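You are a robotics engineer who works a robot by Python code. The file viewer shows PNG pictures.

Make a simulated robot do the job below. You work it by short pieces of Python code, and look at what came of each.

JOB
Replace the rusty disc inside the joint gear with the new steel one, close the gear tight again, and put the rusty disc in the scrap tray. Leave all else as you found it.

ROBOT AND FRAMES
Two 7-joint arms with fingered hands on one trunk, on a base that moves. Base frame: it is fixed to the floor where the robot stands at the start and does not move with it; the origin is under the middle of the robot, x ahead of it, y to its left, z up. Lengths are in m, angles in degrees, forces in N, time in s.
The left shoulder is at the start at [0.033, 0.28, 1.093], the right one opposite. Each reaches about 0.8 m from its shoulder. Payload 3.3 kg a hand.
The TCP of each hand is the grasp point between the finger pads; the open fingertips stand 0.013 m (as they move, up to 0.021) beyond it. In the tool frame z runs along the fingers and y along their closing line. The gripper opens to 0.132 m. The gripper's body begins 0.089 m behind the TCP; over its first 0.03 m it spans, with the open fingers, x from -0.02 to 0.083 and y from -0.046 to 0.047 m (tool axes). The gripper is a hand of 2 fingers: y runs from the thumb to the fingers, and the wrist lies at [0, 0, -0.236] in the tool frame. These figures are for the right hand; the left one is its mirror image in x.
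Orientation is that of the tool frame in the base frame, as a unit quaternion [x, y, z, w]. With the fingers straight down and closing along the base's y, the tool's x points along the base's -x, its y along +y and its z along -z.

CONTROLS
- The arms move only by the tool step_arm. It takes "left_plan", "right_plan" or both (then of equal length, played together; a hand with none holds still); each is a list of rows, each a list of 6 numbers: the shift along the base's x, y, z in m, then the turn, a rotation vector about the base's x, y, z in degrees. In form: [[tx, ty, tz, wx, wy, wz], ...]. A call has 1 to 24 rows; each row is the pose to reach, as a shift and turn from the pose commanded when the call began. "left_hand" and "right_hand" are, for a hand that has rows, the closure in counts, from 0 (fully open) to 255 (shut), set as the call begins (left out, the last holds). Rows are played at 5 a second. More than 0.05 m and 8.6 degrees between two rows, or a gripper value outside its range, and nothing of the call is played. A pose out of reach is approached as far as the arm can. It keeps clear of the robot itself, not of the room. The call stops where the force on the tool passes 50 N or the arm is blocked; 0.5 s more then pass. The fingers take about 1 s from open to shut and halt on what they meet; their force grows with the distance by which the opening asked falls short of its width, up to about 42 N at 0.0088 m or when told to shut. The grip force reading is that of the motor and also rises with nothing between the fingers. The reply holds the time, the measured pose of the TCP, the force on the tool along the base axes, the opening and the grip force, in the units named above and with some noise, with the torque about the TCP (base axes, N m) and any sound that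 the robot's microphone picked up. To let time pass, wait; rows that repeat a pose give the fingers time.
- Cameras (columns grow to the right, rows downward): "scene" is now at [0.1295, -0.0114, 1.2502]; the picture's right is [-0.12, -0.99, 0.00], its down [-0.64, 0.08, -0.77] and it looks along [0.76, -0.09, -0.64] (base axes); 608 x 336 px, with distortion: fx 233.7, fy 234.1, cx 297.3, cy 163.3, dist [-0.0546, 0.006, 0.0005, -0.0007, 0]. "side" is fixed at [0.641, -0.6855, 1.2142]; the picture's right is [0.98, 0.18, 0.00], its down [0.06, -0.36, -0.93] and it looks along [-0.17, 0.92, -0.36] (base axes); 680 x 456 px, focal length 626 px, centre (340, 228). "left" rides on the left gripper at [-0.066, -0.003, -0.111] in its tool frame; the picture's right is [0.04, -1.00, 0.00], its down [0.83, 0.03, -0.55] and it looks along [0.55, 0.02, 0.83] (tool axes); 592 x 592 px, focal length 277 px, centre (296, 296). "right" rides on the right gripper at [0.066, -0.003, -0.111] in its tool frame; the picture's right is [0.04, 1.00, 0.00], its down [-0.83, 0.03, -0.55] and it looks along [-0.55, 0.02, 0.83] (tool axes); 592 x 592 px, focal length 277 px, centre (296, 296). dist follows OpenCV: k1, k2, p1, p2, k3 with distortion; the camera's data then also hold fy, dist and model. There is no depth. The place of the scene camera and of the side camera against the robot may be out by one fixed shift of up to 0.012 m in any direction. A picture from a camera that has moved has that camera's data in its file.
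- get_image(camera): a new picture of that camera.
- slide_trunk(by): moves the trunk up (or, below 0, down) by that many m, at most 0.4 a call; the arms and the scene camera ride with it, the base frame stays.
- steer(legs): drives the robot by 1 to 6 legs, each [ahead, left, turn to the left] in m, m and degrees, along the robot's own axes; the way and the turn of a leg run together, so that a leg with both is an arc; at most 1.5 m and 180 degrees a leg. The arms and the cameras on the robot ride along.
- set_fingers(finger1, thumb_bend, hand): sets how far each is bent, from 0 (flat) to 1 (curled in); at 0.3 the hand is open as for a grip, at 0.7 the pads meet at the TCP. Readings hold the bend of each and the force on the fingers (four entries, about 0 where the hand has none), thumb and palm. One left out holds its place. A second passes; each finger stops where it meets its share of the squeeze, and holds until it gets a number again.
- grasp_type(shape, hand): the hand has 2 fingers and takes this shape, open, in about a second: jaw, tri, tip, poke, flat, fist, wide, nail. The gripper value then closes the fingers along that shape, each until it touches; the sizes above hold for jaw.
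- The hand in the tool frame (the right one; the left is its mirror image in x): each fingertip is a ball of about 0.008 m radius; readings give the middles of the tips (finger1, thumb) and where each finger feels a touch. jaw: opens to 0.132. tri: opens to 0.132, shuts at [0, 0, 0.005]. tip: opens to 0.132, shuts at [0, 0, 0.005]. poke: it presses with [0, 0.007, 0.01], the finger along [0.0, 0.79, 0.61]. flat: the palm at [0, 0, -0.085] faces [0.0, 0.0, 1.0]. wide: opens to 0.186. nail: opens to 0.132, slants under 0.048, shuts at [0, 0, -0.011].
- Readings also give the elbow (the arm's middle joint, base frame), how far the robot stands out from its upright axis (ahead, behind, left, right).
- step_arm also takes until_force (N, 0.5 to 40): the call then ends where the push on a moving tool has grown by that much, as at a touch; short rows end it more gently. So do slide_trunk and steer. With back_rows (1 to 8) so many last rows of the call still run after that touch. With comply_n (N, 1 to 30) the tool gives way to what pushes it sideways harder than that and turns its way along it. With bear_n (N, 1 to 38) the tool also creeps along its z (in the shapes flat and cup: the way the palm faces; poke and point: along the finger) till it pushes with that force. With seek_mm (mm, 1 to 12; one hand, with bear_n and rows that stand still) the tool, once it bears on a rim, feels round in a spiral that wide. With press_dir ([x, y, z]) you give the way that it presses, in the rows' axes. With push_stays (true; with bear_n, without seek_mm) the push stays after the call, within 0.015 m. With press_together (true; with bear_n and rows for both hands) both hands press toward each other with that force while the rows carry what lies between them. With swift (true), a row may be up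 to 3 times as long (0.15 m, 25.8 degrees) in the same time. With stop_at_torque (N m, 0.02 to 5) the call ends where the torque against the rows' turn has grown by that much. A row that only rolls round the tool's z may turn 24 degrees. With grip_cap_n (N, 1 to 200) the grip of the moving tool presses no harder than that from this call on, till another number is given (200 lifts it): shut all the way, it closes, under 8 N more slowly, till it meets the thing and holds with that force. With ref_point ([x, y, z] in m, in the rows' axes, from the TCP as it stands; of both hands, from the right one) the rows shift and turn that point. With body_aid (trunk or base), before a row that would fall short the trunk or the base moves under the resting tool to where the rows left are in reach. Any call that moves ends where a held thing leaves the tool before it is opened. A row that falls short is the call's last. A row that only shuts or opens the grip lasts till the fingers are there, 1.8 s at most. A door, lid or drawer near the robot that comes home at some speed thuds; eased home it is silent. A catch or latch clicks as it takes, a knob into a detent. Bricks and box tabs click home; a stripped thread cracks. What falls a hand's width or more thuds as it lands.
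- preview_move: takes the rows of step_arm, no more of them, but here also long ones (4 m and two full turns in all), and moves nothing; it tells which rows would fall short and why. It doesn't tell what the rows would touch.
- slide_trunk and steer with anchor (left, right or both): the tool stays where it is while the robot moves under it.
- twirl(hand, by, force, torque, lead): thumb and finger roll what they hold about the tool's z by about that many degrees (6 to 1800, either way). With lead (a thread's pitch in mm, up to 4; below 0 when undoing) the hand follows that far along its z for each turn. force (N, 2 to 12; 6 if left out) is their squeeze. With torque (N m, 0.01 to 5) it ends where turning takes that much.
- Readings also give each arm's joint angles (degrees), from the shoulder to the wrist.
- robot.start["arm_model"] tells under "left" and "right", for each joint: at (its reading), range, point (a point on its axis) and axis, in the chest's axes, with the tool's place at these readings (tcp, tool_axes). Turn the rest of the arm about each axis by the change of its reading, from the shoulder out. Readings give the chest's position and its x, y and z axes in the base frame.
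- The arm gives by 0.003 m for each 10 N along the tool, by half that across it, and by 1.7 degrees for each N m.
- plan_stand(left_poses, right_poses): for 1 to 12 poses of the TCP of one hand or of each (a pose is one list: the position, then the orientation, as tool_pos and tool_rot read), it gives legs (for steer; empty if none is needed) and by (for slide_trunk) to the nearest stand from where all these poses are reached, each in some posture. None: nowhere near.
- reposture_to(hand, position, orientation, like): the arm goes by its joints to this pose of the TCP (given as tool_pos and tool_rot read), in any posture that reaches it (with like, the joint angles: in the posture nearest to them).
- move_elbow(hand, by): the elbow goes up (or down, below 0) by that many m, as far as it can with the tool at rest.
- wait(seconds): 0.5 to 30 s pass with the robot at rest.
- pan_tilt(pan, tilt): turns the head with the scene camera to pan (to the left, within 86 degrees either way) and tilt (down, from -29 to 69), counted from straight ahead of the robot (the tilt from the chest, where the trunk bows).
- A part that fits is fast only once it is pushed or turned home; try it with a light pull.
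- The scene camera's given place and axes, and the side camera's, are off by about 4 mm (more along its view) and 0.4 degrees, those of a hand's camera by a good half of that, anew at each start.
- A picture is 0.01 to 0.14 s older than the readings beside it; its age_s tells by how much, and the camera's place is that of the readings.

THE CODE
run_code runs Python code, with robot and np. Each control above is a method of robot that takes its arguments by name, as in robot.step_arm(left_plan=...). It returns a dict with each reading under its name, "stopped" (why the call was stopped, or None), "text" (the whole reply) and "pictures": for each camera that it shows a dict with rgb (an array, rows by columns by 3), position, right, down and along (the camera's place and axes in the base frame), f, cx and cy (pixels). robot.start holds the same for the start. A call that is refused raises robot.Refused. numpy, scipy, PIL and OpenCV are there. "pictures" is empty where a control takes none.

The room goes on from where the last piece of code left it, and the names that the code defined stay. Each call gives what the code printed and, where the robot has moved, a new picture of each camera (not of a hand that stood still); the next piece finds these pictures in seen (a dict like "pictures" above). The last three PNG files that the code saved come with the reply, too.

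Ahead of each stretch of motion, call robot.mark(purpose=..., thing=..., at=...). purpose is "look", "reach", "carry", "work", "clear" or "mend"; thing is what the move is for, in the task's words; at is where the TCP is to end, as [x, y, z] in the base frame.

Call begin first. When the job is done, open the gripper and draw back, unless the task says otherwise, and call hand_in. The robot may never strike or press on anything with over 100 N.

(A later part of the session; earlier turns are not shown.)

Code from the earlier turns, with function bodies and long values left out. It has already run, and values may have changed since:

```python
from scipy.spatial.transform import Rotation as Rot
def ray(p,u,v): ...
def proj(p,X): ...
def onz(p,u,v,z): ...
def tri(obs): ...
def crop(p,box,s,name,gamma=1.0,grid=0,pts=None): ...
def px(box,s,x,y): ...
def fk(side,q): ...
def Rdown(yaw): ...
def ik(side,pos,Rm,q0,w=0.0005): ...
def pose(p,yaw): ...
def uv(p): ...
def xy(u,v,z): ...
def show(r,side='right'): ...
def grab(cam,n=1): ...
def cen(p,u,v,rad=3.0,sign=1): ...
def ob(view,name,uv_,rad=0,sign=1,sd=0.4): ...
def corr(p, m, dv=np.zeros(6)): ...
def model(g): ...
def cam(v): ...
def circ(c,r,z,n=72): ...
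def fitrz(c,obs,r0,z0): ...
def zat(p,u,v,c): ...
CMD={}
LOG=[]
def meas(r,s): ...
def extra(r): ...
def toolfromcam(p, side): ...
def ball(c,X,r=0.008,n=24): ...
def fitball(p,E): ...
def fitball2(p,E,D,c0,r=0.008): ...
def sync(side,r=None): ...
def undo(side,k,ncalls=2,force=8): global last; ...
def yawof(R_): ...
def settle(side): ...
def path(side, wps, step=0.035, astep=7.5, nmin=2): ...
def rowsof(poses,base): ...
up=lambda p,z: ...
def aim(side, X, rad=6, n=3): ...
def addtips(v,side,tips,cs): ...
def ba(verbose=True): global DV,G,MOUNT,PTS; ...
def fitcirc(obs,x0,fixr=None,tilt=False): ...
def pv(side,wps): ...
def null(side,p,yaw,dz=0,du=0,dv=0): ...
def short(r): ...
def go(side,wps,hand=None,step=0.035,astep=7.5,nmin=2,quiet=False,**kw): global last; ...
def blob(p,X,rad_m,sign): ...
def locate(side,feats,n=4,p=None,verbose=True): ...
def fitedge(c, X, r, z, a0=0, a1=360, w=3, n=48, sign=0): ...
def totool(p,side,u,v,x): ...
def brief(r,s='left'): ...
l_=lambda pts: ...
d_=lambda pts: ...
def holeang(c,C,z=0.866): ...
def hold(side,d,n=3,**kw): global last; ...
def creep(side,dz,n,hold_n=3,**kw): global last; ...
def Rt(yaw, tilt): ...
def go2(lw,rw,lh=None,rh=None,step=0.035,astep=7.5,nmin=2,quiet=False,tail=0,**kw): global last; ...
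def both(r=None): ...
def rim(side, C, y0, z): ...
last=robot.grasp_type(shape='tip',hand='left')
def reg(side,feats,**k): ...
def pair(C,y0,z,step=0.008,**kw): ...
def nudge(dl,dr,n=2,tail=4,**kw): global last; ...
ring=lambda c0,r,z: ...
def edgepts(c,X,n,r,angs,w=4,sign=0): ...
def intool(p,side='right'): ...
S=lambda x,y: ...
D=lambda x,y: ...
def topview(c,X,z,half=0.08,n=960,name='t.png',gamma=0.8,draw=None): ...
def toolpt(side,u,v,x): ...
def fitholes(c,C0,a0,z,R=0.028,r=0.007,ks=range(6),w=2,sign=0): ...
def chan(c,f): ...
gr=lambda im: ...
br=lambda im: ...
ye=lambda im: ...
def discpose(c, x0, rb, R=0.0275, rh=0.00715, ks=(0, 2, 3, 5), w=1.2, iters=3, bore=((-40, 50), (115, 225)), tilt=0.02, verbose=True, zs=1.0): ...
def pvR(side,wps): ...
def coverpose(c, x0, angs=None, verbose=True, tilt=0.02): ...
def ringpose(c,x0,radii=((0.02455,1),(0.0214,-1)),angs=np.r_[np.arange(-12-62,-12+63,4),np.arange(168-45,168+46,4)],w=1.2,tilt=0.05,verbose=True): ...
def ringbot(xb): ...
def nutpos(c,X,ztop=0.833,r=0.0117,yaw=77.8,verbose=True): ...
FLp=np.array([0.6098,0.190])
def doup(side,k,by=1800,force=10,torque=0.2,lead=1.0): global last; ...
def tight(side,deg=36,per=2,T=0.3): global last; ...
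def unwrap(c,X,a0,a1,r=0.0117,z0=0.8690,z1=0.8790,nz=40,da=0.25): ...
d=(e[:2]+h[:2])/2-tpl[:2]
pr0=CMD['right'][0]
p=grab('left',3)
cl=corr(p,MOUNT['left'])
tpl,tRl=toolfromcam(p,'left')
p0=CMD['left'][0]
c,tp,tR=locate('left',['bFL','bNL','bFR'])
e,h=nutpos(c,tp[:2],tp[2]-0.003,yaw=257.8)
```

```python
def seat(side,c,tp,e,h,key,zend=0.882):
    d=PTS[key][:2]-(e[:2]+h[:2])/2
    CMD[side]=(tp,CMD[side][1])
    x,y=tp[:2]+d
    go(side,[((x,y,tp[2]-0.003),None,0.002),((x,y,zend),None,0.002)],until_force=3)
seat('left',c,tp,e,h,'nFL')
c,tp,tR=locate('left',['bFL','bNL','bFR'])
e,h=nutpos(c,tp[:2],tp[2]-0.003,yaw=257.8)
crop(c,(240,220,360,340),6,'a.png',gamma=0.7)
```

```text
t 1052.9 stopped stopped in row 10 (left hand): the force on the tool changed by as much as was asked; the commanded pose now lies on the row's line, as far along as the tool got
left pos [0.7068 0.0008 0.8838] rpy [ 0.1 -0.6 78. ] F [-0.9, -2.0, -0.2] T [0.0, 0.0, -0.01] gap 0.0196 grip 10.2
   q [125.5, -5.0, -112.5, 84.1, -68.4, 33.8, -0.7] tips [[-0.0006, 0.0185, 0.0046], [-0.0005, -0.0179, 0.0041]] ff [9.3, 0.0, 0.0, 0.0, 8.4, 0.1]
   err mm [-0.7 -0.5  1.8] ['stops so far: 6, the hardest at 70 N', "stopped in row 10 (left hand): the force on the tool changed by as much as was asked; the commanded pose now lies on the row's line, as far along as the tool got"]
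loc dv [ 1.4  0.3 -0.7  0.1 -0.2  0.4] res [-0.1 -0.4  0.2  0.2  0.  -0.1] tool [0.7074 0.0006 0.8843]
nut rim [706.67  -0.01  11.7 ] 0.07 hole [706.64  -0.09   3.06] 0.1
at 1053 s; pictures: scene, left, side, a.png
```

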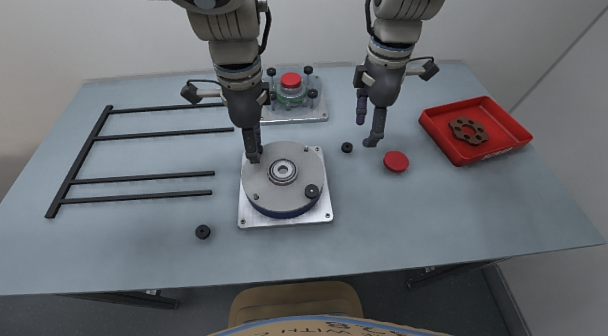

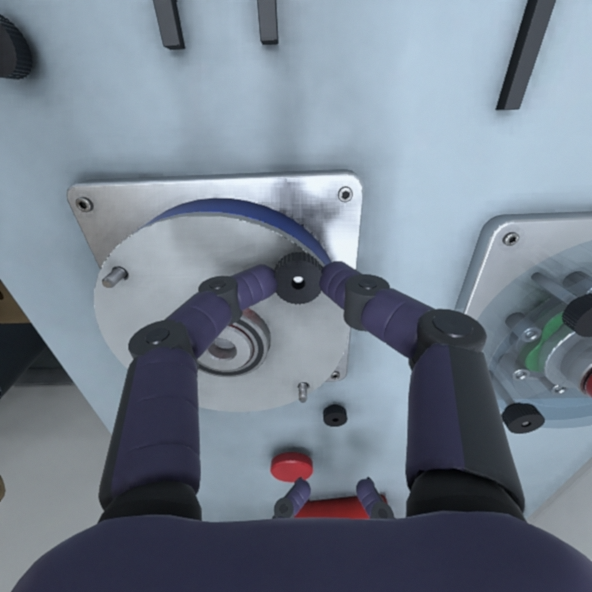

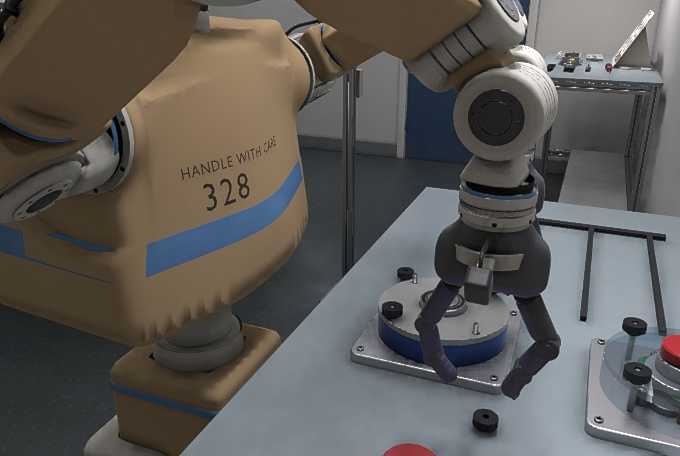

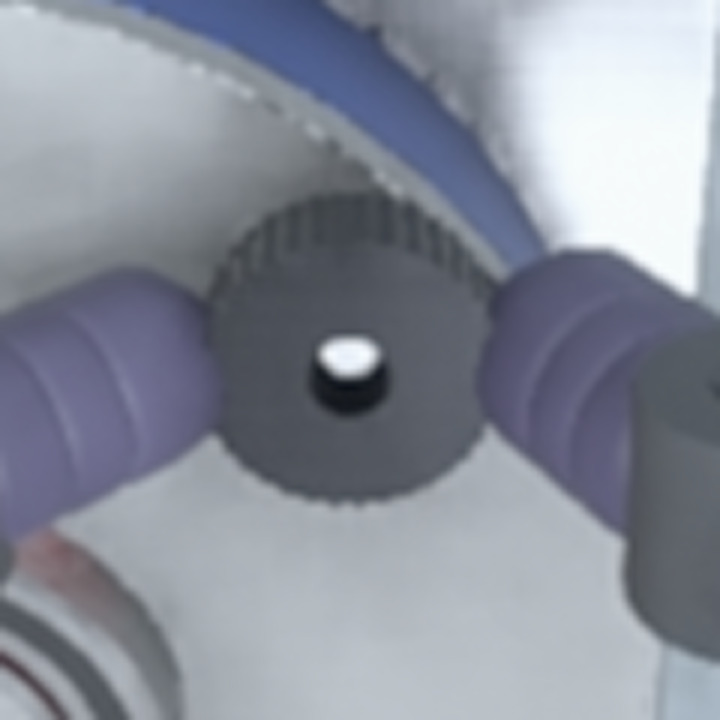

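```python
robot.mark(purpose='work',thing='far left nut of the joint gear',at=[0.7068,0.001,0.8815])
r=doup('left','FL',by=1800,lead=0.7,torque=0.2)
```

```text
t 1114.0 stopped None
left pos [0.7059 0.0002 0.8812] rpy [  0.1   0.6 -92.9] F [0.1, 0.5, 0.2] T [0.0, -0.02, -0.02] gap 0.0274 grip 0.1
   q [132.4, -7.4, -123.4, 88.2, -52.6, 39.2, -163.6] tips [[0.0001, 0.0219, 0.0048], [-0.0004, -0.023, 0.0049]] ff [0.0, 0.1, 0.0, 0.0, 0.1, 0.0]
['stops so far: 6, the hardest at 70 N', 'fingers rolled: 1070.0', 'strokes: 8'] total 1070.0 42
at 1114 s; pictures: scene, left, side
```

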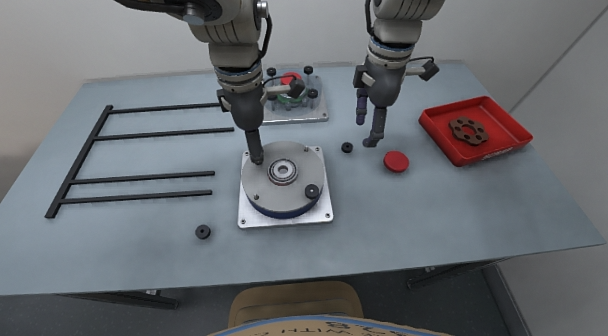

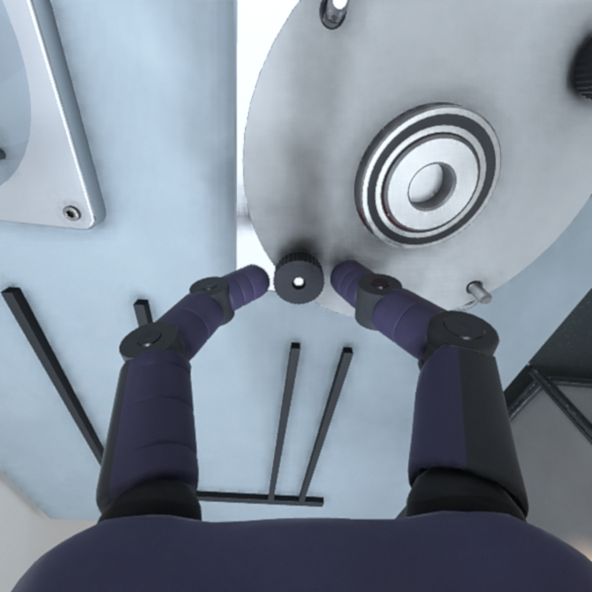

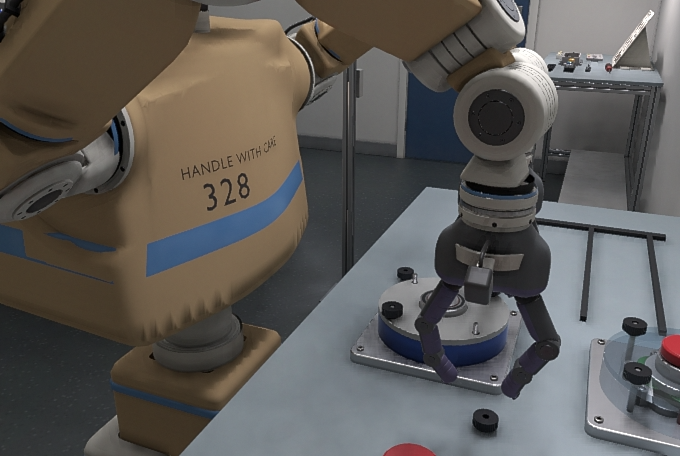

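```python
def wind(side,deg,per=21,**kw):
    global last
    ax=-meas(last,side)[1].apply([0,0,1]); n=int(np.ceil(abs(deg)/per))
    rows=[[0,0,0]+list(map(float,ax*deg*(i+1)/n)) for i in range(n)]
    last=robot.step_arm(**{side+'_plan':rows},**kw); LOG.append(last); CMD[side]=meas(last,side); show(last,side); print(extra(last))
wind('left',168,grip_cap_n=35)
r=doup('left','FL',by=560,lead=0.2,torque=0.3)
```

```text
t 1116.1 stopped None
left pos [0.7084 0.0015 0.8821] rpy [ 0.3 -0.2 75.2] F [-0.2, 0.3, -0.4] T [-0.01, 0.01, -0.01] gap 0.028 grip 0.0
   q [124.0, -4.4, -111.1, 83.9, -70.1, 32.4, -4.1] tips [[0.0001, 0.0219, 0.0048], [-0.0004, -0.023, 0.0049]] ff [0.0, 0.1, 0.0, 0.0, 0.1, 0.0]
["left joints allow a turn about the tool's z of: [190.0, -180.0]", 'stops so far: 6, the hardest at 70 N']
t 1165.7 stopped None
left pos [0.7079 0.0015 0.8822] rpy [ 0.2  0.8 54.7] F [0.6, 0.0, -0.9] T [-0.01, 0.02, 0.01] gap 0.0284 grip 0.0
   q [119.2, -2.6, -103.6, 82.5, -78.0, 27.3, -28.1] tips [[0.0001, 0.0219, 0.0048], [-0.0004, -0.023, 0.0049]] ff [0.0, 0.0, 0.0, 0.0, 0.1, 0.0]
['stops so far: 6, the hardest at 70 N', 'fingers rolled: 560.0', 'strokes: 7'] total 1630.0 71
at 1166 s; pictures: scene, left, side
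```

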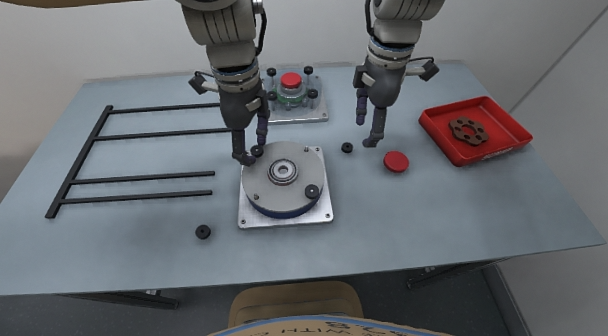

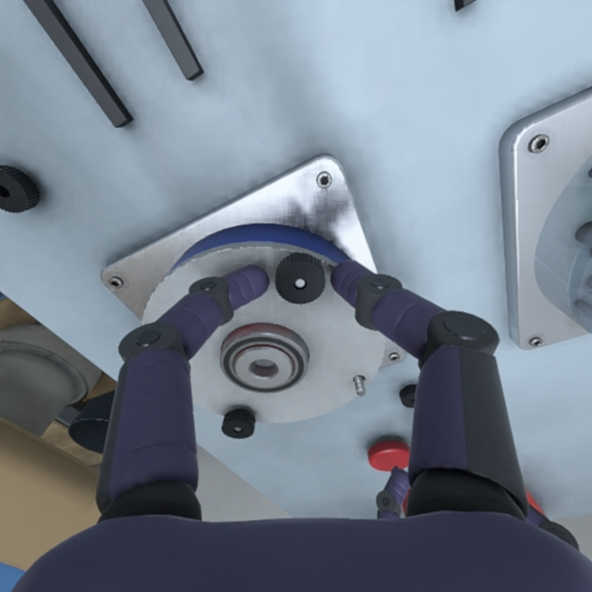

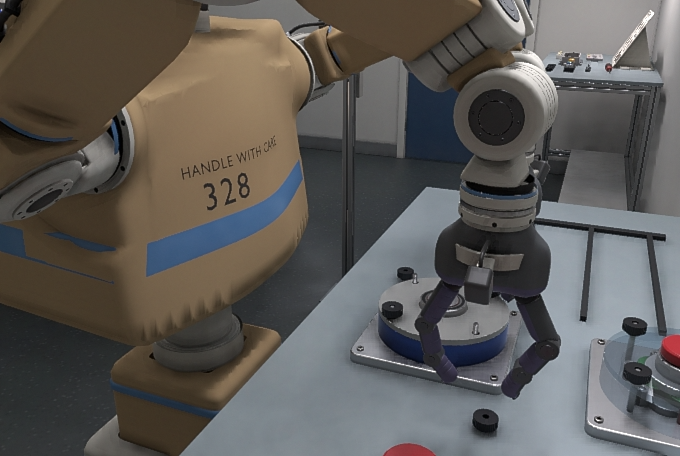

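```python
c,tp,tR=locate('left',['bFL','bNL','bFR'],n=6)
e,h=nutpos(c,PTS['nFL'][:2],0.8785,yaw=54.7+180)
crop(c,(260,235,340,310),10,'a.png',gamma=0.5)
cFL0=c
```

```text
loc dv [ 0.6 -0.2 -2.3  0.1 -0.3  0.4] res [-0.3  0.   0.3 -0.   0.2 -0.2] tool [0.7072 0.0018 0.8815]
nut rim [706.93   0.87  11.7 ] 0.05 hole [707.03   1.12   3.37] 0.1
at 1166 s; pictures: a.png
```

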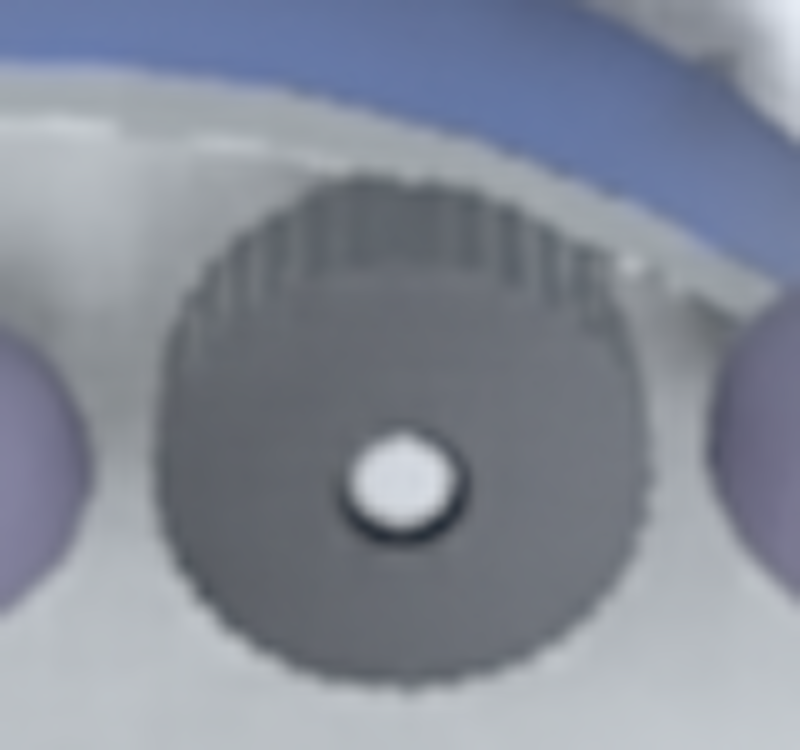

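```python
def finish(side,tp,e,key,deg=72,per=3,target=0.31,z=0.8812):
    d=np.r_[e[:2]-tp[:2],z-tp[2]]
    hold(side,d,5,**{side+'_hand':255},grip_cap_n=30)
    T0=last[side+'_torque'][2]
    tight(side,deg=deg,per=per,T=float(np.clip(target-T0,0.05,0.4)))
    print(last[side+'_touch'])
finish('left',tp,e,'nFL')
```

```text
1167.4 pos [0.7058, -0.0014, 0.881] rpy [ 0.1  1.  54.6] mF [-0.58, -3.33, 0.07] T [-0.01, 0.02, 0.0] gap 0.0204 grip 30.3 ff 24.9 27.0
     tips [[0.5, 16.6, 3.9], [0.7, -15.7, 3.7]] touch [[-1.7, 12.2, 3.5], [-1.2, -11.0, 4.4]] None
t 1173.1 stopped stopped in row 16 (left hand): the torque grew by the amount asked; the commanded pose is now the measured one
left pos [0.7071 0.0001 0.8798] rpy [ 0.5  0.8 10.4] F [-0.9, -0.6, 0.6] T [0.01, -0.02, 0.28] gap 0.0206 grip 30.1
   q [127.6, -5.7, -116.8, 85.0, -62.6, 36.6, -65.8] tips [[0.0005, 0.0166, 0.0039], [0.0007, -0.0157, 0.0037]] ff [28.3, 0.1, 0.1, 0.1, 29.2, 0.0]
turned 44.2 ["left joints allow a turn about the tool's z of: [130.0, -240.0]", 'stops so far: 6, the hardest at 70 N', 'stopped in row 16 (left hand): the torque grew by the amount asked; the commanded pose is now the measured one']
[[-0.0007, 0.0128, 0.0034], [0.0007, -0.0101, 0.0046]]
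at 1173 s; pictures: scene, left, side
```

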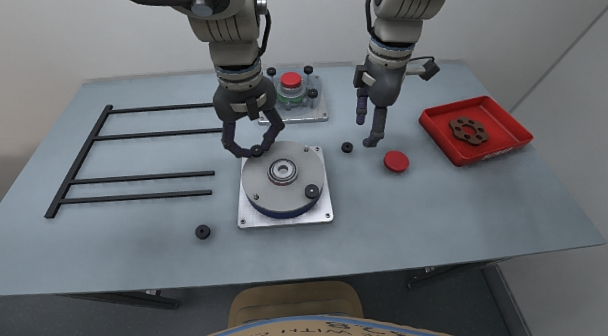

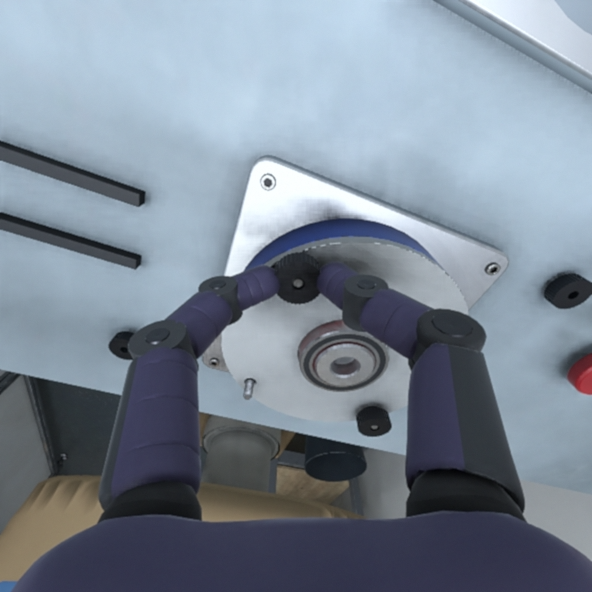

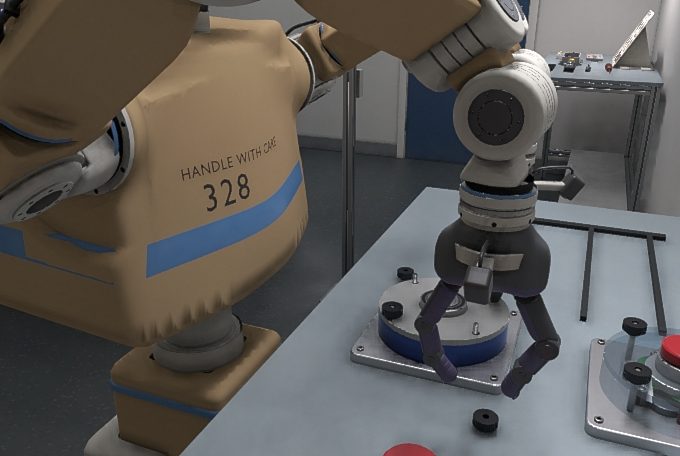

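```python
p=grab('right',4); cr=corr(p,MOUNT['right']); tpr,tRr=toolfromcam(p,'right')
e,h=nutpos(cr,np.array([0.6949,-0.1873])); print(tpr,CMD['right'][0])
FRp=(e[:2]+h[:2])/2
robot.mark(purpose='reach',thing='far right nut on the table',at=[FRp[0],FRp[1],0.836])
CMD['right']=(tpr,CMD['right'][1])
pl0=CMD['left'][0]
go2([(pl0+[0,0,0.002],None,0.001),(pl0+[0,0,0.03],Rdown(20),0.015),((0.65,0.07,0.915),Rdown(55)),((0.596,0.122,0.885),Rdown(77.8)),((0.596,0.122,0.866),None,0.015)],
    [((FRp[0],FRp[1],0.862),None),((FRp[0],FRp[1],0.836),None)],lh=180)
p=grab('right',3); cr=corr(p,MOUNT['right']); tpr,tRr=toolfromcam(p,'right')
e,h=nutpos(cr,FRp); print(tpr)
```

```text
nut rim [ 696.47 -187.49   11.62] 0.04 hole [ 696.48 -187.44    2.89] 0.03
[ 0.6847 -0.2064  0.889 ] [ 0.686 -0.207  0.89 ]
1177.3 left uv [0.5569 0.2463 0.8667] Fuv [ 0.4 -0.9  0.5] T [-0.03, 0.02, -0.03] gap 0.0404 ff 0.0 0.1 touch [] None
1177.3 right uv [ 0.7214 -0.0333  0.8378] Fuv [0.8 0.7 0.5] T [0.01, 0.03, 0.01] gap 0.0399 ff 0.0 0.0 touch [] None
nut rim [ 696.6  -187.71   11.84] 0.05 hole [ 696.6  -187.67    3.07] 0.03
[ 0.6967 -0.1875  0.837 ]
at 1177 s; pictures: scene, right, left, side
```

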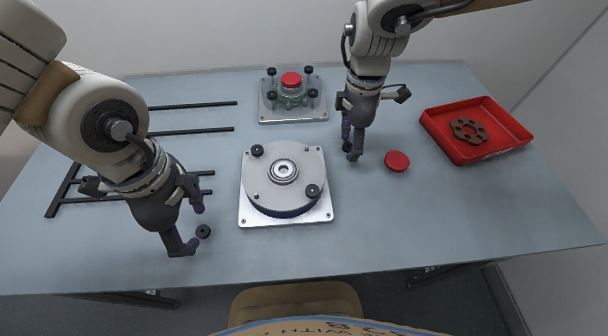

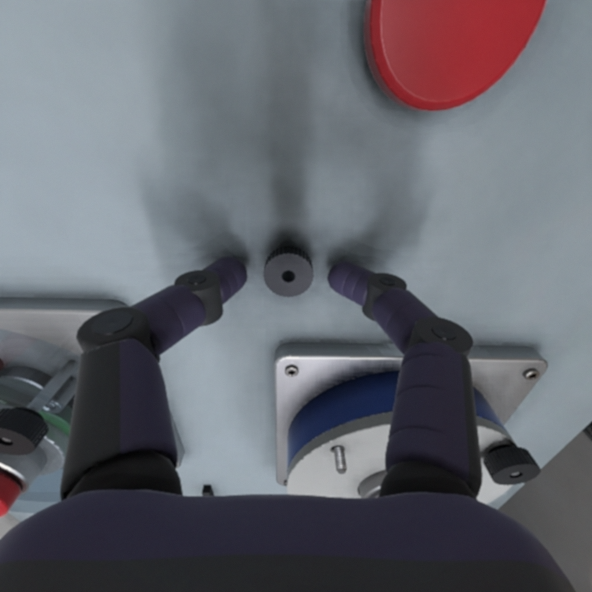

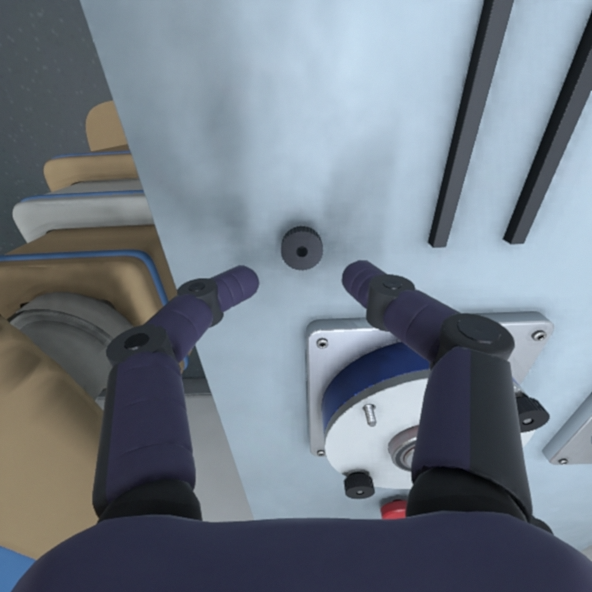

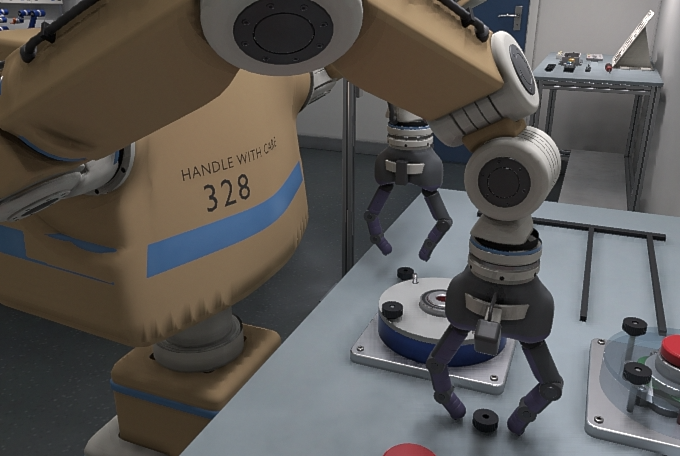

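```python
hold('right',[0,-0.0002,-0.0008],5,right_hand=255,grip_cap_n=10)
robot.mark(purpose='carry',thing='far right nut to its stud',at=[0.6872,-0.090,0.8845])
p0=CMD['right'][0]
assert 0.016<last['right_finger_gap']<0.024
go('right',[(p0+[0,0,0.02],None,0.012),((0.694,-0.165,0.895),None),((0.689,-0.115,0.908),None),((0.6872,-0.090,0.905),None,0.02),((0.6872,-0.090,0.899),None,0.006)])
c,tp,tR=locate('right',['bFR','bNR','bFL'])
e,h=nutpos(c,tp[:2],tp[2]-0.003)
crop(c,(180,160,420,400),4,'a.png',gamma=0.7,pts=proj(c,np.array([PTS[k] for k in ('nFR','bFR','bFL')])))
```

```text
1179.5 pos [0.6973, -0.1865, 0.8359] rpy [ 0.2  0.  77.2] mF [0.1, -0.08, -0.1] T [0.02, 0.02, 0.01] gap 0.0205 grip 9.9 ff 8.4 8.4
     tips [[-0.4, 17.1, 5.2], [0.6, -17.8, 4.0]] touch [[0.1, 11.2, 4.3], [-0.3, -12.9, 4.0]] None
t 1182.3 stopped None
right pos [ 0.6884 -0.0909  0.8999] rpy [ 0.2  0.  77.2] F [-0.3, -0.2, -0.3] T [0.03, -0.05, -0.02] gap 0.0204 grip 10.0
   q [130.9, -6.4, -117.6, 84.7, -61.2, 39.4, 2.8] tips [[-0.0004, 0.0171, 0.0052], [0.0006, -0.0178, 0.004]] ff [8.3, 0.0, 0.1, 0.0, 8.3, 0.0]
   err mm [ 1.2 -0.9  0.9] ['stops so far: 6, the hardest at 70 N']
loc dv [ 0.7  1.2 -0.2  0.1 -0.1 -0.1] res [ 0.1  0.2 -0.1 -0.1 -0.2 -0.1] tool [ 0.6878 -0.0889  0.8988]
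nut rim [688.45 -88.73  11.71] 0.04 hole [688.54 -88.87   3.01] 0.03
at 1182 s; pictures: scene, right, side, a.png
```

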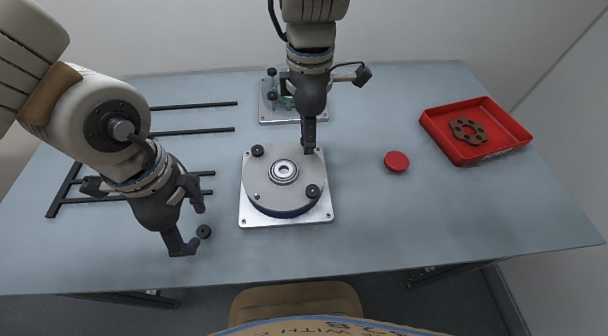

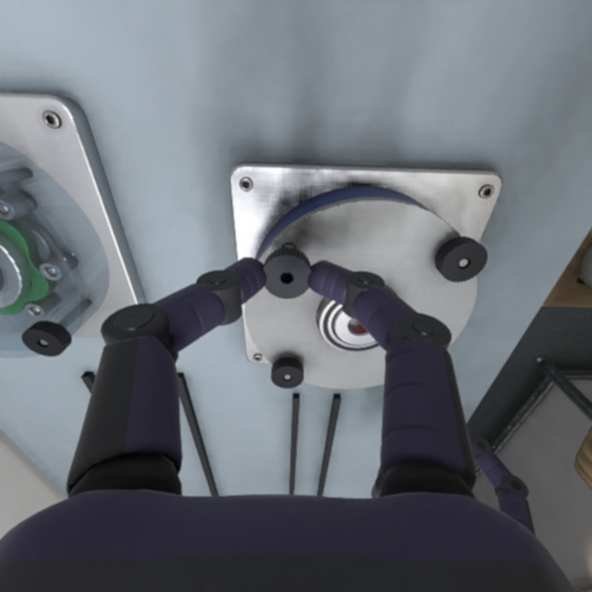

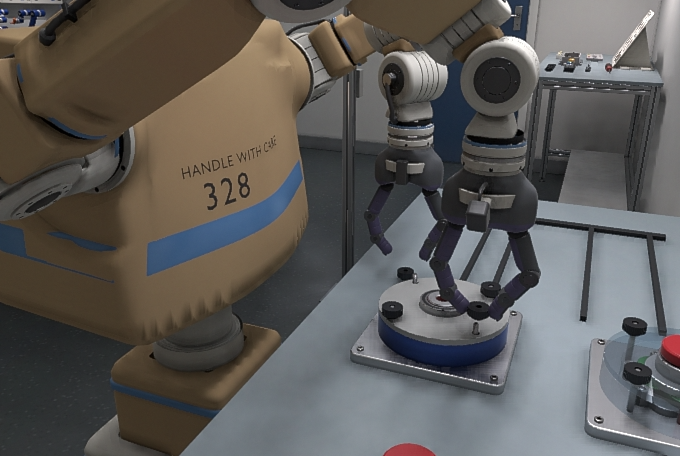

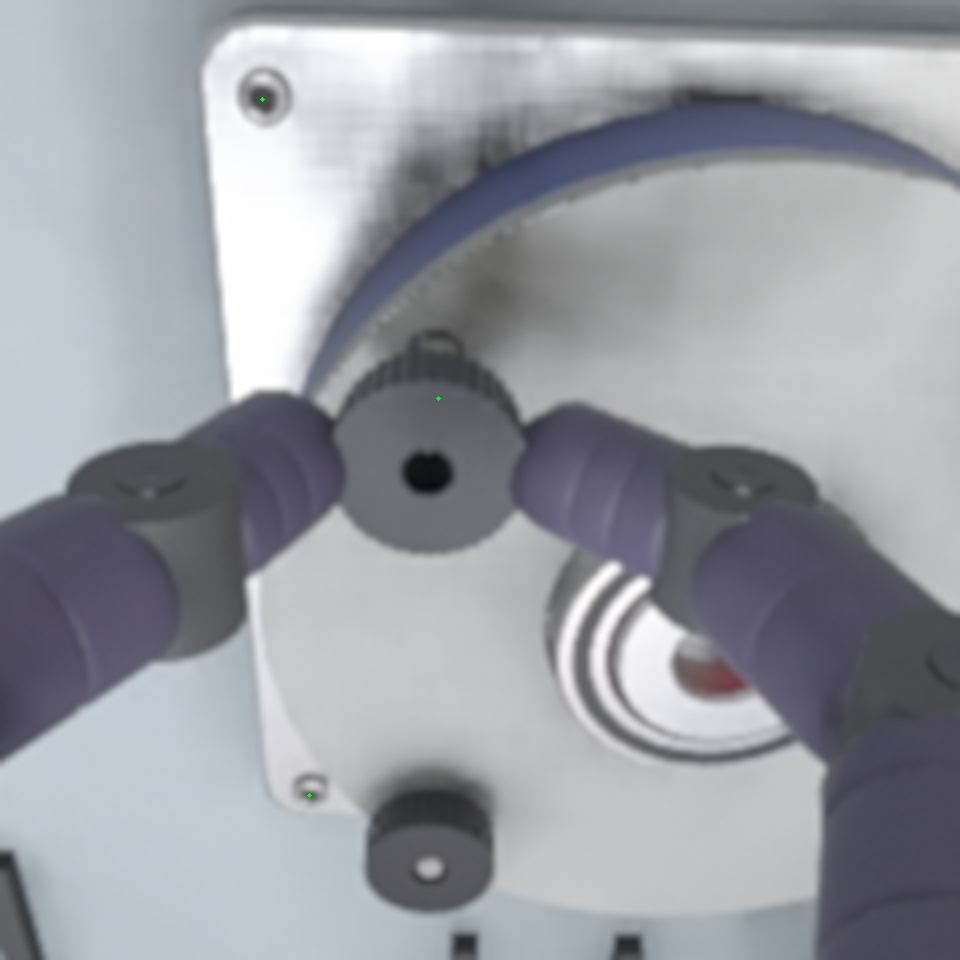

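```python
seat('right',c,tp,e,h,'nFR')
c,tp,tR=locate('right',['bFR','bNR','bFL'])
e,h=nutpos(c,tp[:2],tp[2]-0.003)
crop(c,(230,215,350,335),6,'a.png',gamma=0.7)
```

```text
t 1185.2 stopped stopped in row 11 (right hand): the force on the tool changed by as much as was asked; the commanded pose now lies on the row's line, as far along as the tool got
right pos [ 0.6874 -0.0899  0.8848] rpy [ 0.2  0.  77.2] F [-0.6, 1.0, 1.5] T [-0.03, 0.02, -0.02] gap 0.0201 grip 10.6
   q [129.0, -6.3, -117.9, 85.6, -60.5, 37.1, 3.6] tips [[-0.0004, 0.0171, 0.0052], [0.0006, -0.0178, 0.004]] ff [8.9, 0.1, 0.0, 0.1, 8.5, 0.0]
   err mm [0.9 0.2 2.8] ['stops so far: 6, the hardest at 70 N', "stopped in row 11 (right hand): the force on the tool changed by as much as was asked; the commanded pose now lies on the row's line, as far along as the tool got"]
loc dv [ 1.2  0.6  0.   0.1 -0.2  0. ] res [-0.2 -0.1 -0.1  0.1  0.3  0.1] tool [ 0.6869 -0.0897  0.8841]
nut rim [687.3  -89.28  11.86] 0.06 hole [687.3  -89.18   3.01] 0.08
at 1185 s; pictures: scene, right, side, a.png
```

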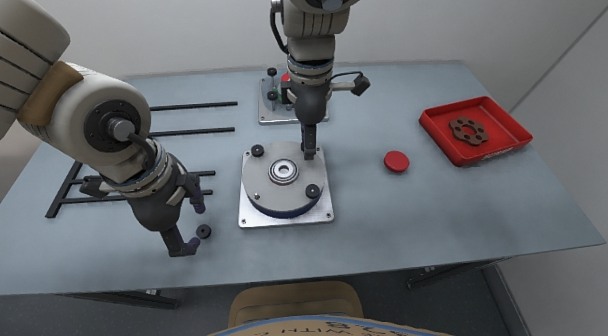

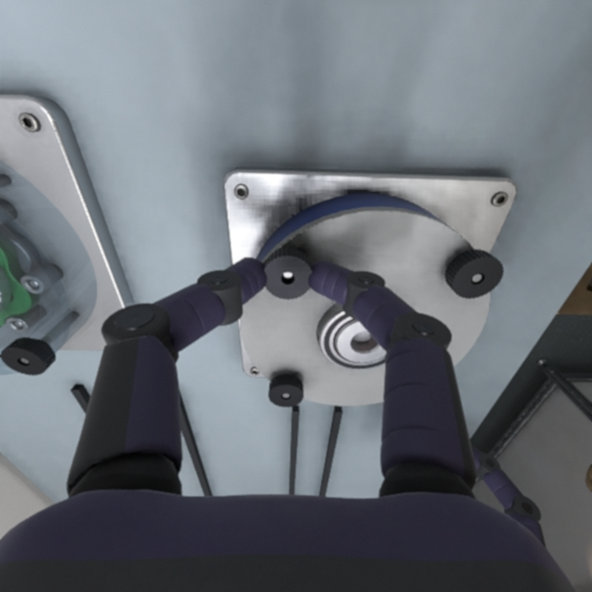

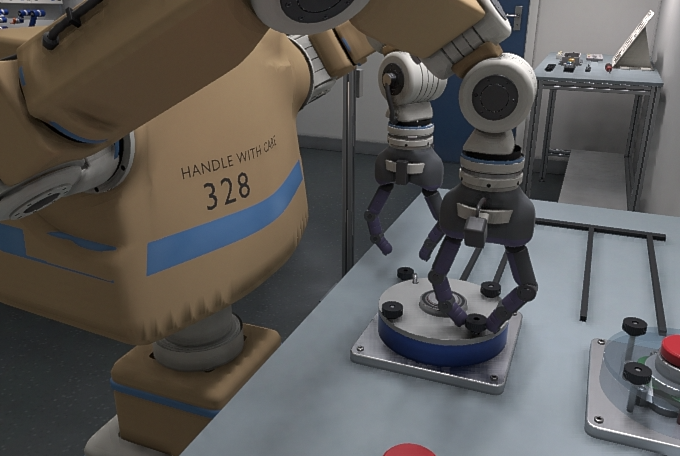

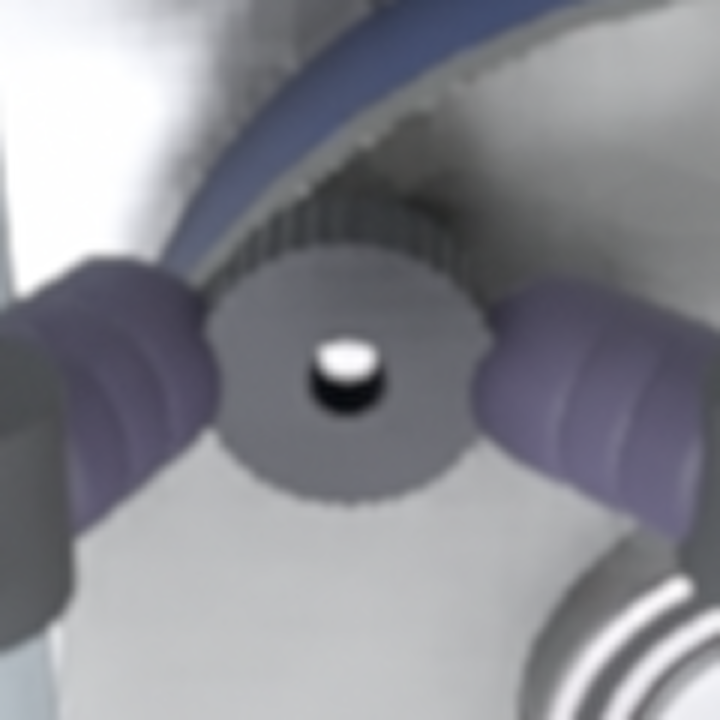

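```python
robot.mark(purpose='work',thing='far right nut of the joint gear',at=[0.6872,-0.090,0.8815])
r=doup('right','FR',by=1400,lead=0.65,torque=0.2)
```

```text
t 1245.7 stopped None
right pos [ 0.687  -0.0913  0.8826] rpy [ -0.3   0.3 -84. ] F [-0.2, -0.2, 0.2] T [0.0, -0.01, -0.03] gap 0.0282 grip 0.0
   q [115.7, -3.6, -98.0, 78.8, -84.9, 23.4, 153.7] tips [[0.0007, 0.0222, 0.0046], [0.0, -0.0222, 0.0052]] ff [0.1, 0.0, 0.0, 0.0, 0.0, 0.0]
['stops so far: 6, the hardest at 70 N', 'fingers rolled: 1060.0', 'strokes: 7'] total 1060.0 40
at 1246 s; pictures: scene, right, side
```

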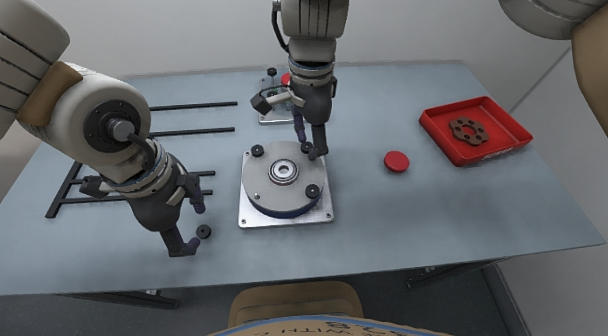

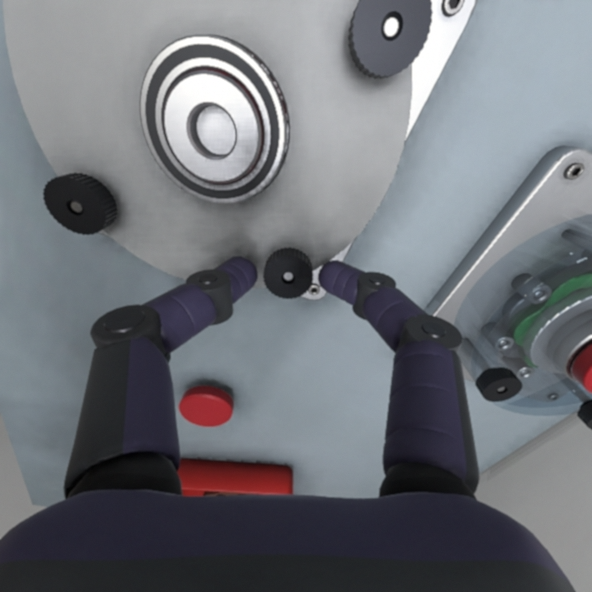

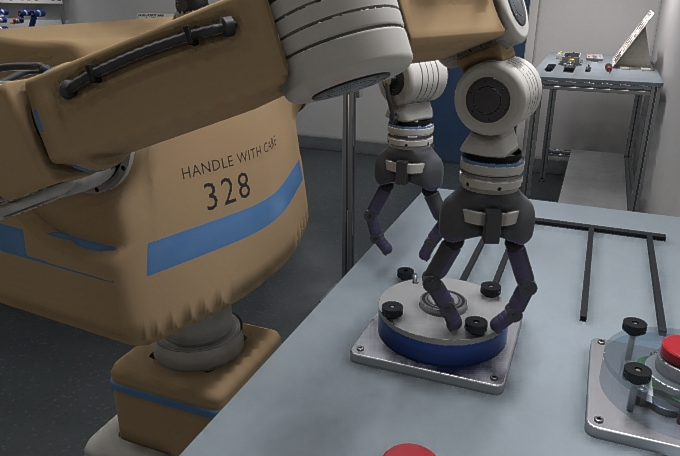

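```python
r=doup('right','FR',by=360,lead=0.5,torque=0.2)
yw=(meas(last,'right')[1]*Rot.from_quat([0,1,0,0]).inv()).as_euler('xyz',degrees=True)[2]
p=grab('right',6); cr=corr(p,MOUNT['right']); tp,tR=toolfromcam(p,'right')
e,h=nutpos(cr,PTS['nFR'][:2],0.8785,yaw=yw); print(tp)
crop(cr,(250,235,330,310),10,'a.png',gamma=0.5)
```

```text
t 1280.5 stopped None
right pos [ 0.6876 -0.0911  0.8823] rpy [ 0.4 -0.4 95.6] F [-0.7, -0.1, -0.3] T [-0.03, 0.01, 0.0] gap 0.0264 grip 0.1
   q [128.7, -5.9, -118.4, 85.8, -59.5, 37.1, -14.7] tips [[0.0007, 0.0222, 0.0046], [-0.0002, -0.0213, 0.0053]] ff [0.0, 0.0, 0.0, 0.1, 0.1, 0.0]
['stops so far: 6, the hardest at 70 N', 'fingers rolled: 360.0', 'strokes: 4'] total 1420.0 34
nut rim [687.38 -90.86  11.66] 0.03 hole [687.41 -91.25   3.47] 0.09
[ 0.6879 -0.0917  0.8814]
at 1281 s; pictures: scene, right, side, a.png
```

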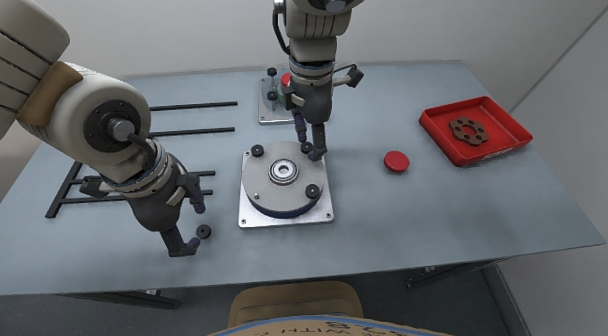

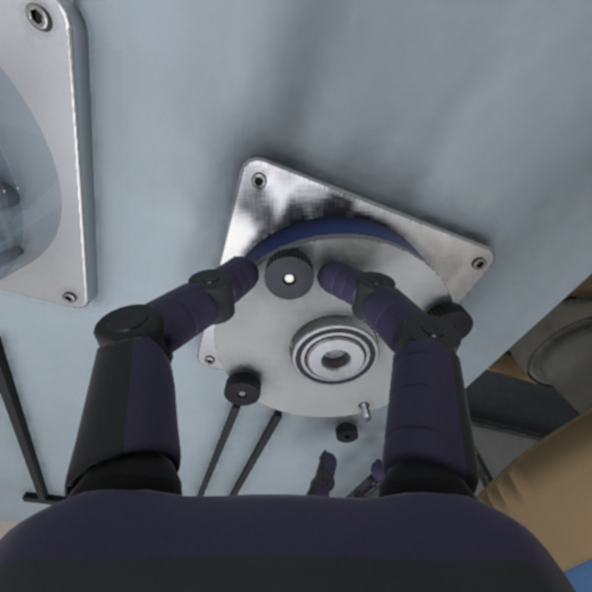

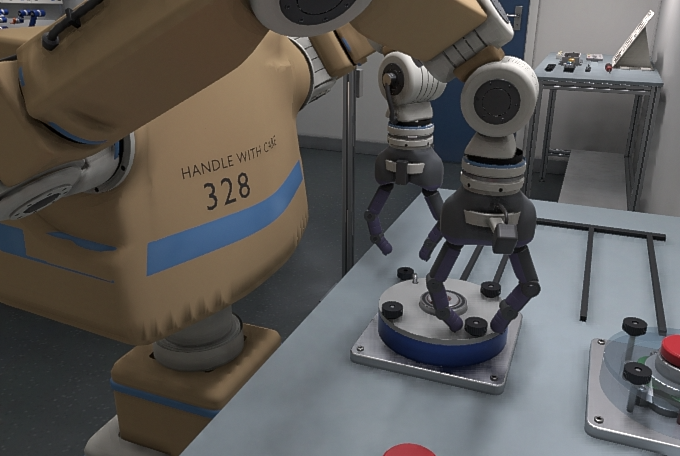

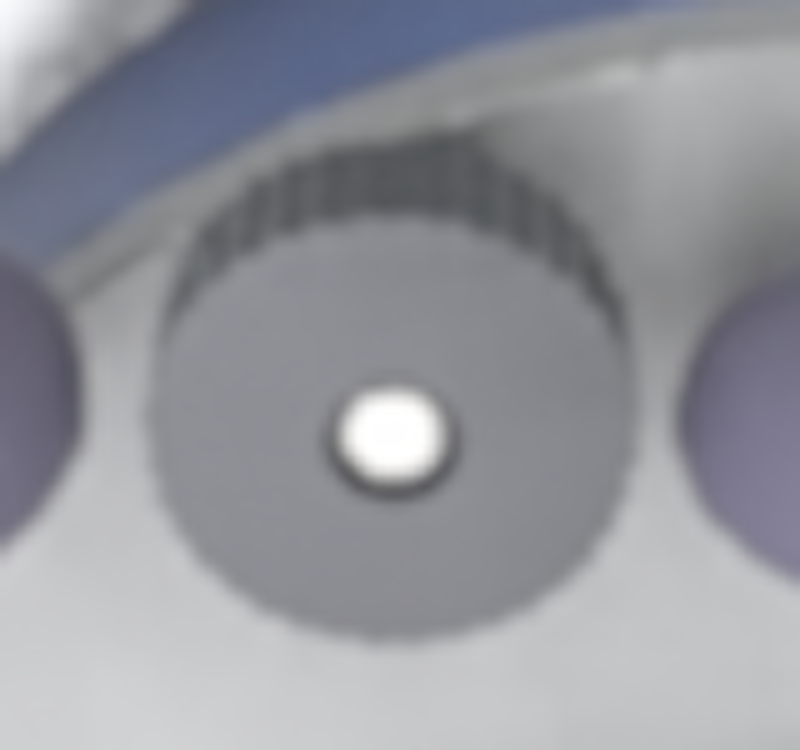

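```python
e2=tp[:2]+0.5*(e[:2]-tp[:2])
finish('right',tp,e2,'nFR',deg=96,per=4,target=0.31,z=tp[2])
```

```text
1282.1 pos [0.689, -0.0894, 0.8823] rpy [ 0.4 -0.4 95.5] mF [2.0, -1.01, 0.0] T [0.02, -0.03, 0.01] gap 0.0176 grip 30.1 ff 26.0 28.3
     tips [[0.6, 16.9, 5.1], [-0.4, -15.8, 4.6]] touch [[-0.1, 12.4, 5.4], [-0.2, -10.9, 3.7]] None
t 1287.3 stopped None
right pos [ 0.6867 -0.0911  0.881 ] rpy [ 0.2 -0.2 -0.1] F [-2.3, -1.9, -0.1] T [0.01, 0.02, 0.02] gap 0.0176 grip 30.0
   q [124.1, -4.5, -110.8, 84.4, -69.4, 31.8, 77.3] tips [[0.0006, 0.0169, 0.0051], [-0.0004, -0.0158, 0.0046]] ff [26.9, 0.0, 0.0, 0.1, 29.1, 0.0]
turned 95.6 ["right joints allow a turn about the tool's z of: [100.0, -210.0]", 'stops so far: 6, the hardest at 70 N']
[[-0.0004, 0.012, 0.0056], [-0.0007, -0.0107, 0.0043]]
at 1287 s; pictures: scene, right, side
```

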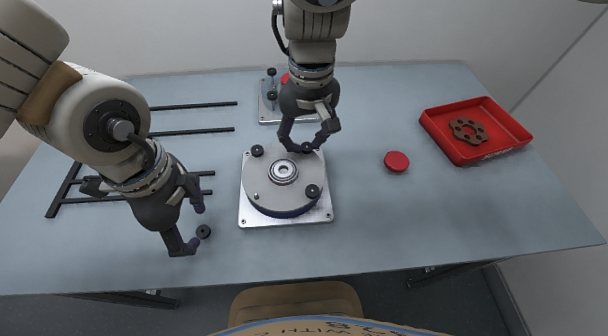

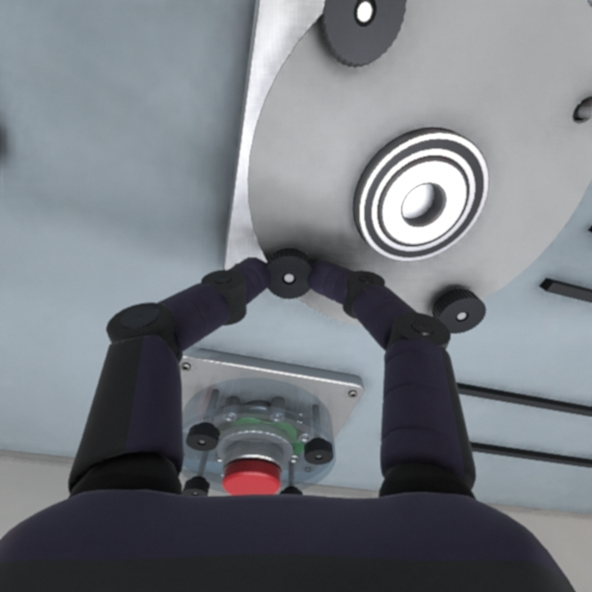

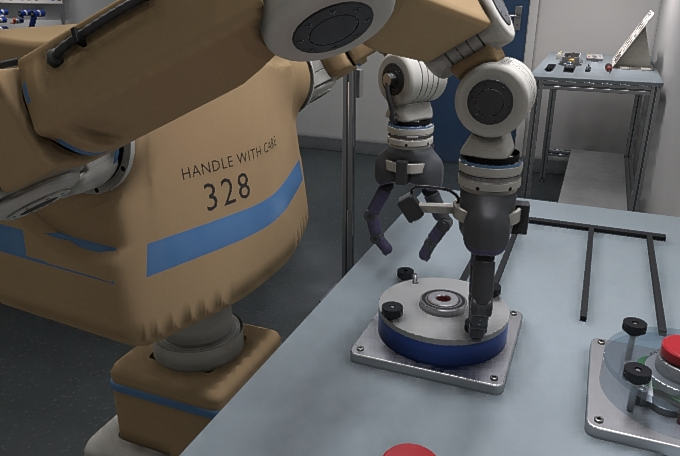

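```python
tight('right',deg=88,per=4,T=0.29)
```

```text
t 1293.8 stopped stopped in row 19 (right hand): the torque grew by the amount asked; the commanded pose is now the measured one
right pos [ 0.6862 -0.0909  0.8809] rpy [  0.1  -0.5 -72.2] F [-1.2, -1.6, 0.4] T [0.0, 0.0, 0.26] gap 0.0174 grip 29.5
   q [124.0, -5.2, -110.6, 83.6, -70.4, 32.0, 148.7] tips [[0.0006, 0.0169, 0.0051], [-0.0004, -0.0158, 0.0046]] ff [28.1, 0.0, 0.0, 0.0, 30.9, 0.0]
turned 72.1 ["right joints allow a turn about the tool's z of: [30.0, -200.0]", 'stops so far: 6, the hardest at 70 N', 'stopped in row 19 (right hand): the torque grew by the amount asked; the commanded pose is now the measured one']
at 1294 s; pictures: scene, right, side
```

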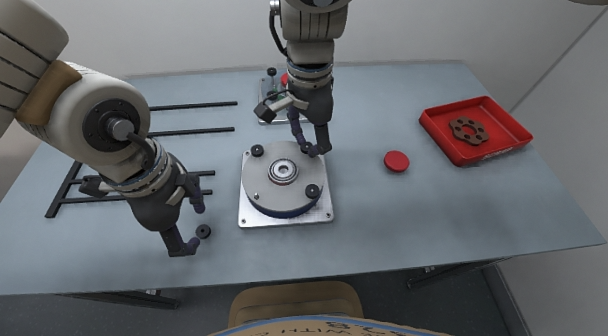

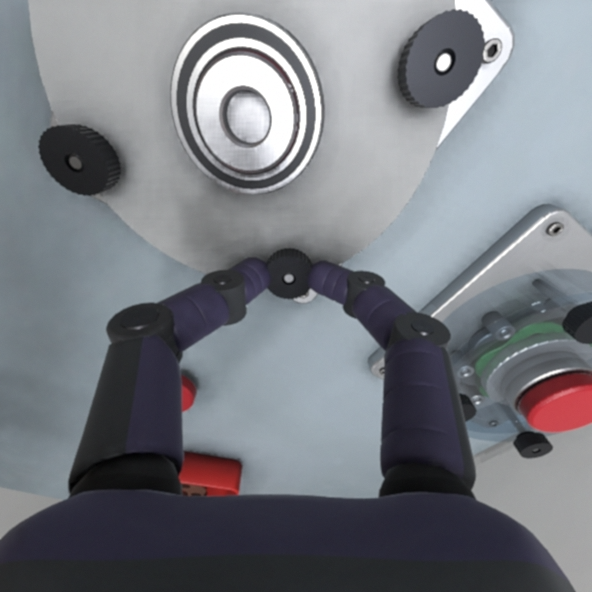

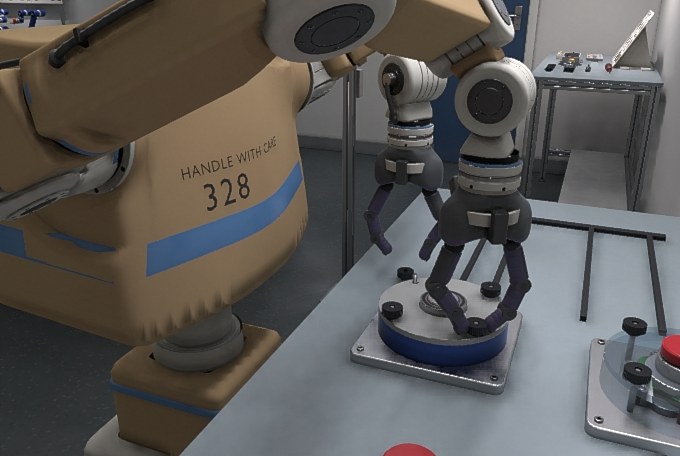

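```python
p=grab('left',4); cl=corr(p,MOUNT['left']); tpl,tRl=toolfromcam(p,'left')
e,h=nutpos(cl,np.array([0.596,0.122]),yaw=257.8); print(tpl,CMD['left'][0])
NLp=(e[:2]+h[:2])/2
assert np.linalg.norm(NLp-[0.596,0.122])<0.004
robot.mark(purpose='reach',thing='near left nut on the table',at=[NLp[0],NLp[1],0.836])
CMD['left']=(tpl,CMD['left'][1])
pr0=CMD['right'][0]
go2([((NLp[0],NLp[1],0.855),None),((NLp[0],NLp[1],0.8362),None)],
    [(pr0+[0,0,0.002],None,0.001),(pr0+[0,0,0.03],Rdown(-62),0.015),((0.662,-0.18,0.918),Rdown(5)),((0.632,-0.2665,0.885),Rdown(77.3))],rh=128,astep=8.0)
p=grab('left',3); cl=corr(p,MOUNT['left']); tpl,tRl=toolfromcam(p,'left')
e,h=nutpos(cl,NLp,yaw=257.8); print(tpl)
```

```text
nut rim [598.86 122.56  11.7 ] 0.05 hole [598.85 122.57   3.14] 0.08
[0.5971 0.1214 0.8682] [0.596 0.122 0.866]
1300.5 left uv [0.5598 0.247  0.8358] Fuv [ 0.3 -0.5 -0.2] T [0.0, -0.02, -0.04] gap 0.0404 ff 0.0 0.0 touch [] None
1300.5 right uv [ 0.6756 -0.1244  0.8851] Fuv [-0.3  0.4  0.2] T [-0.01, 0.02, -0.02] gap 0.0656 ff 0.0 0.0 touch [] None
nut rim [597.54 123.37  11.81] 0.07 hole [597.54 123.31   3.19] 0.03
[0.5981 0.1227 0.8357]
at 1301 s; pictures: scene, right, left, side
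```

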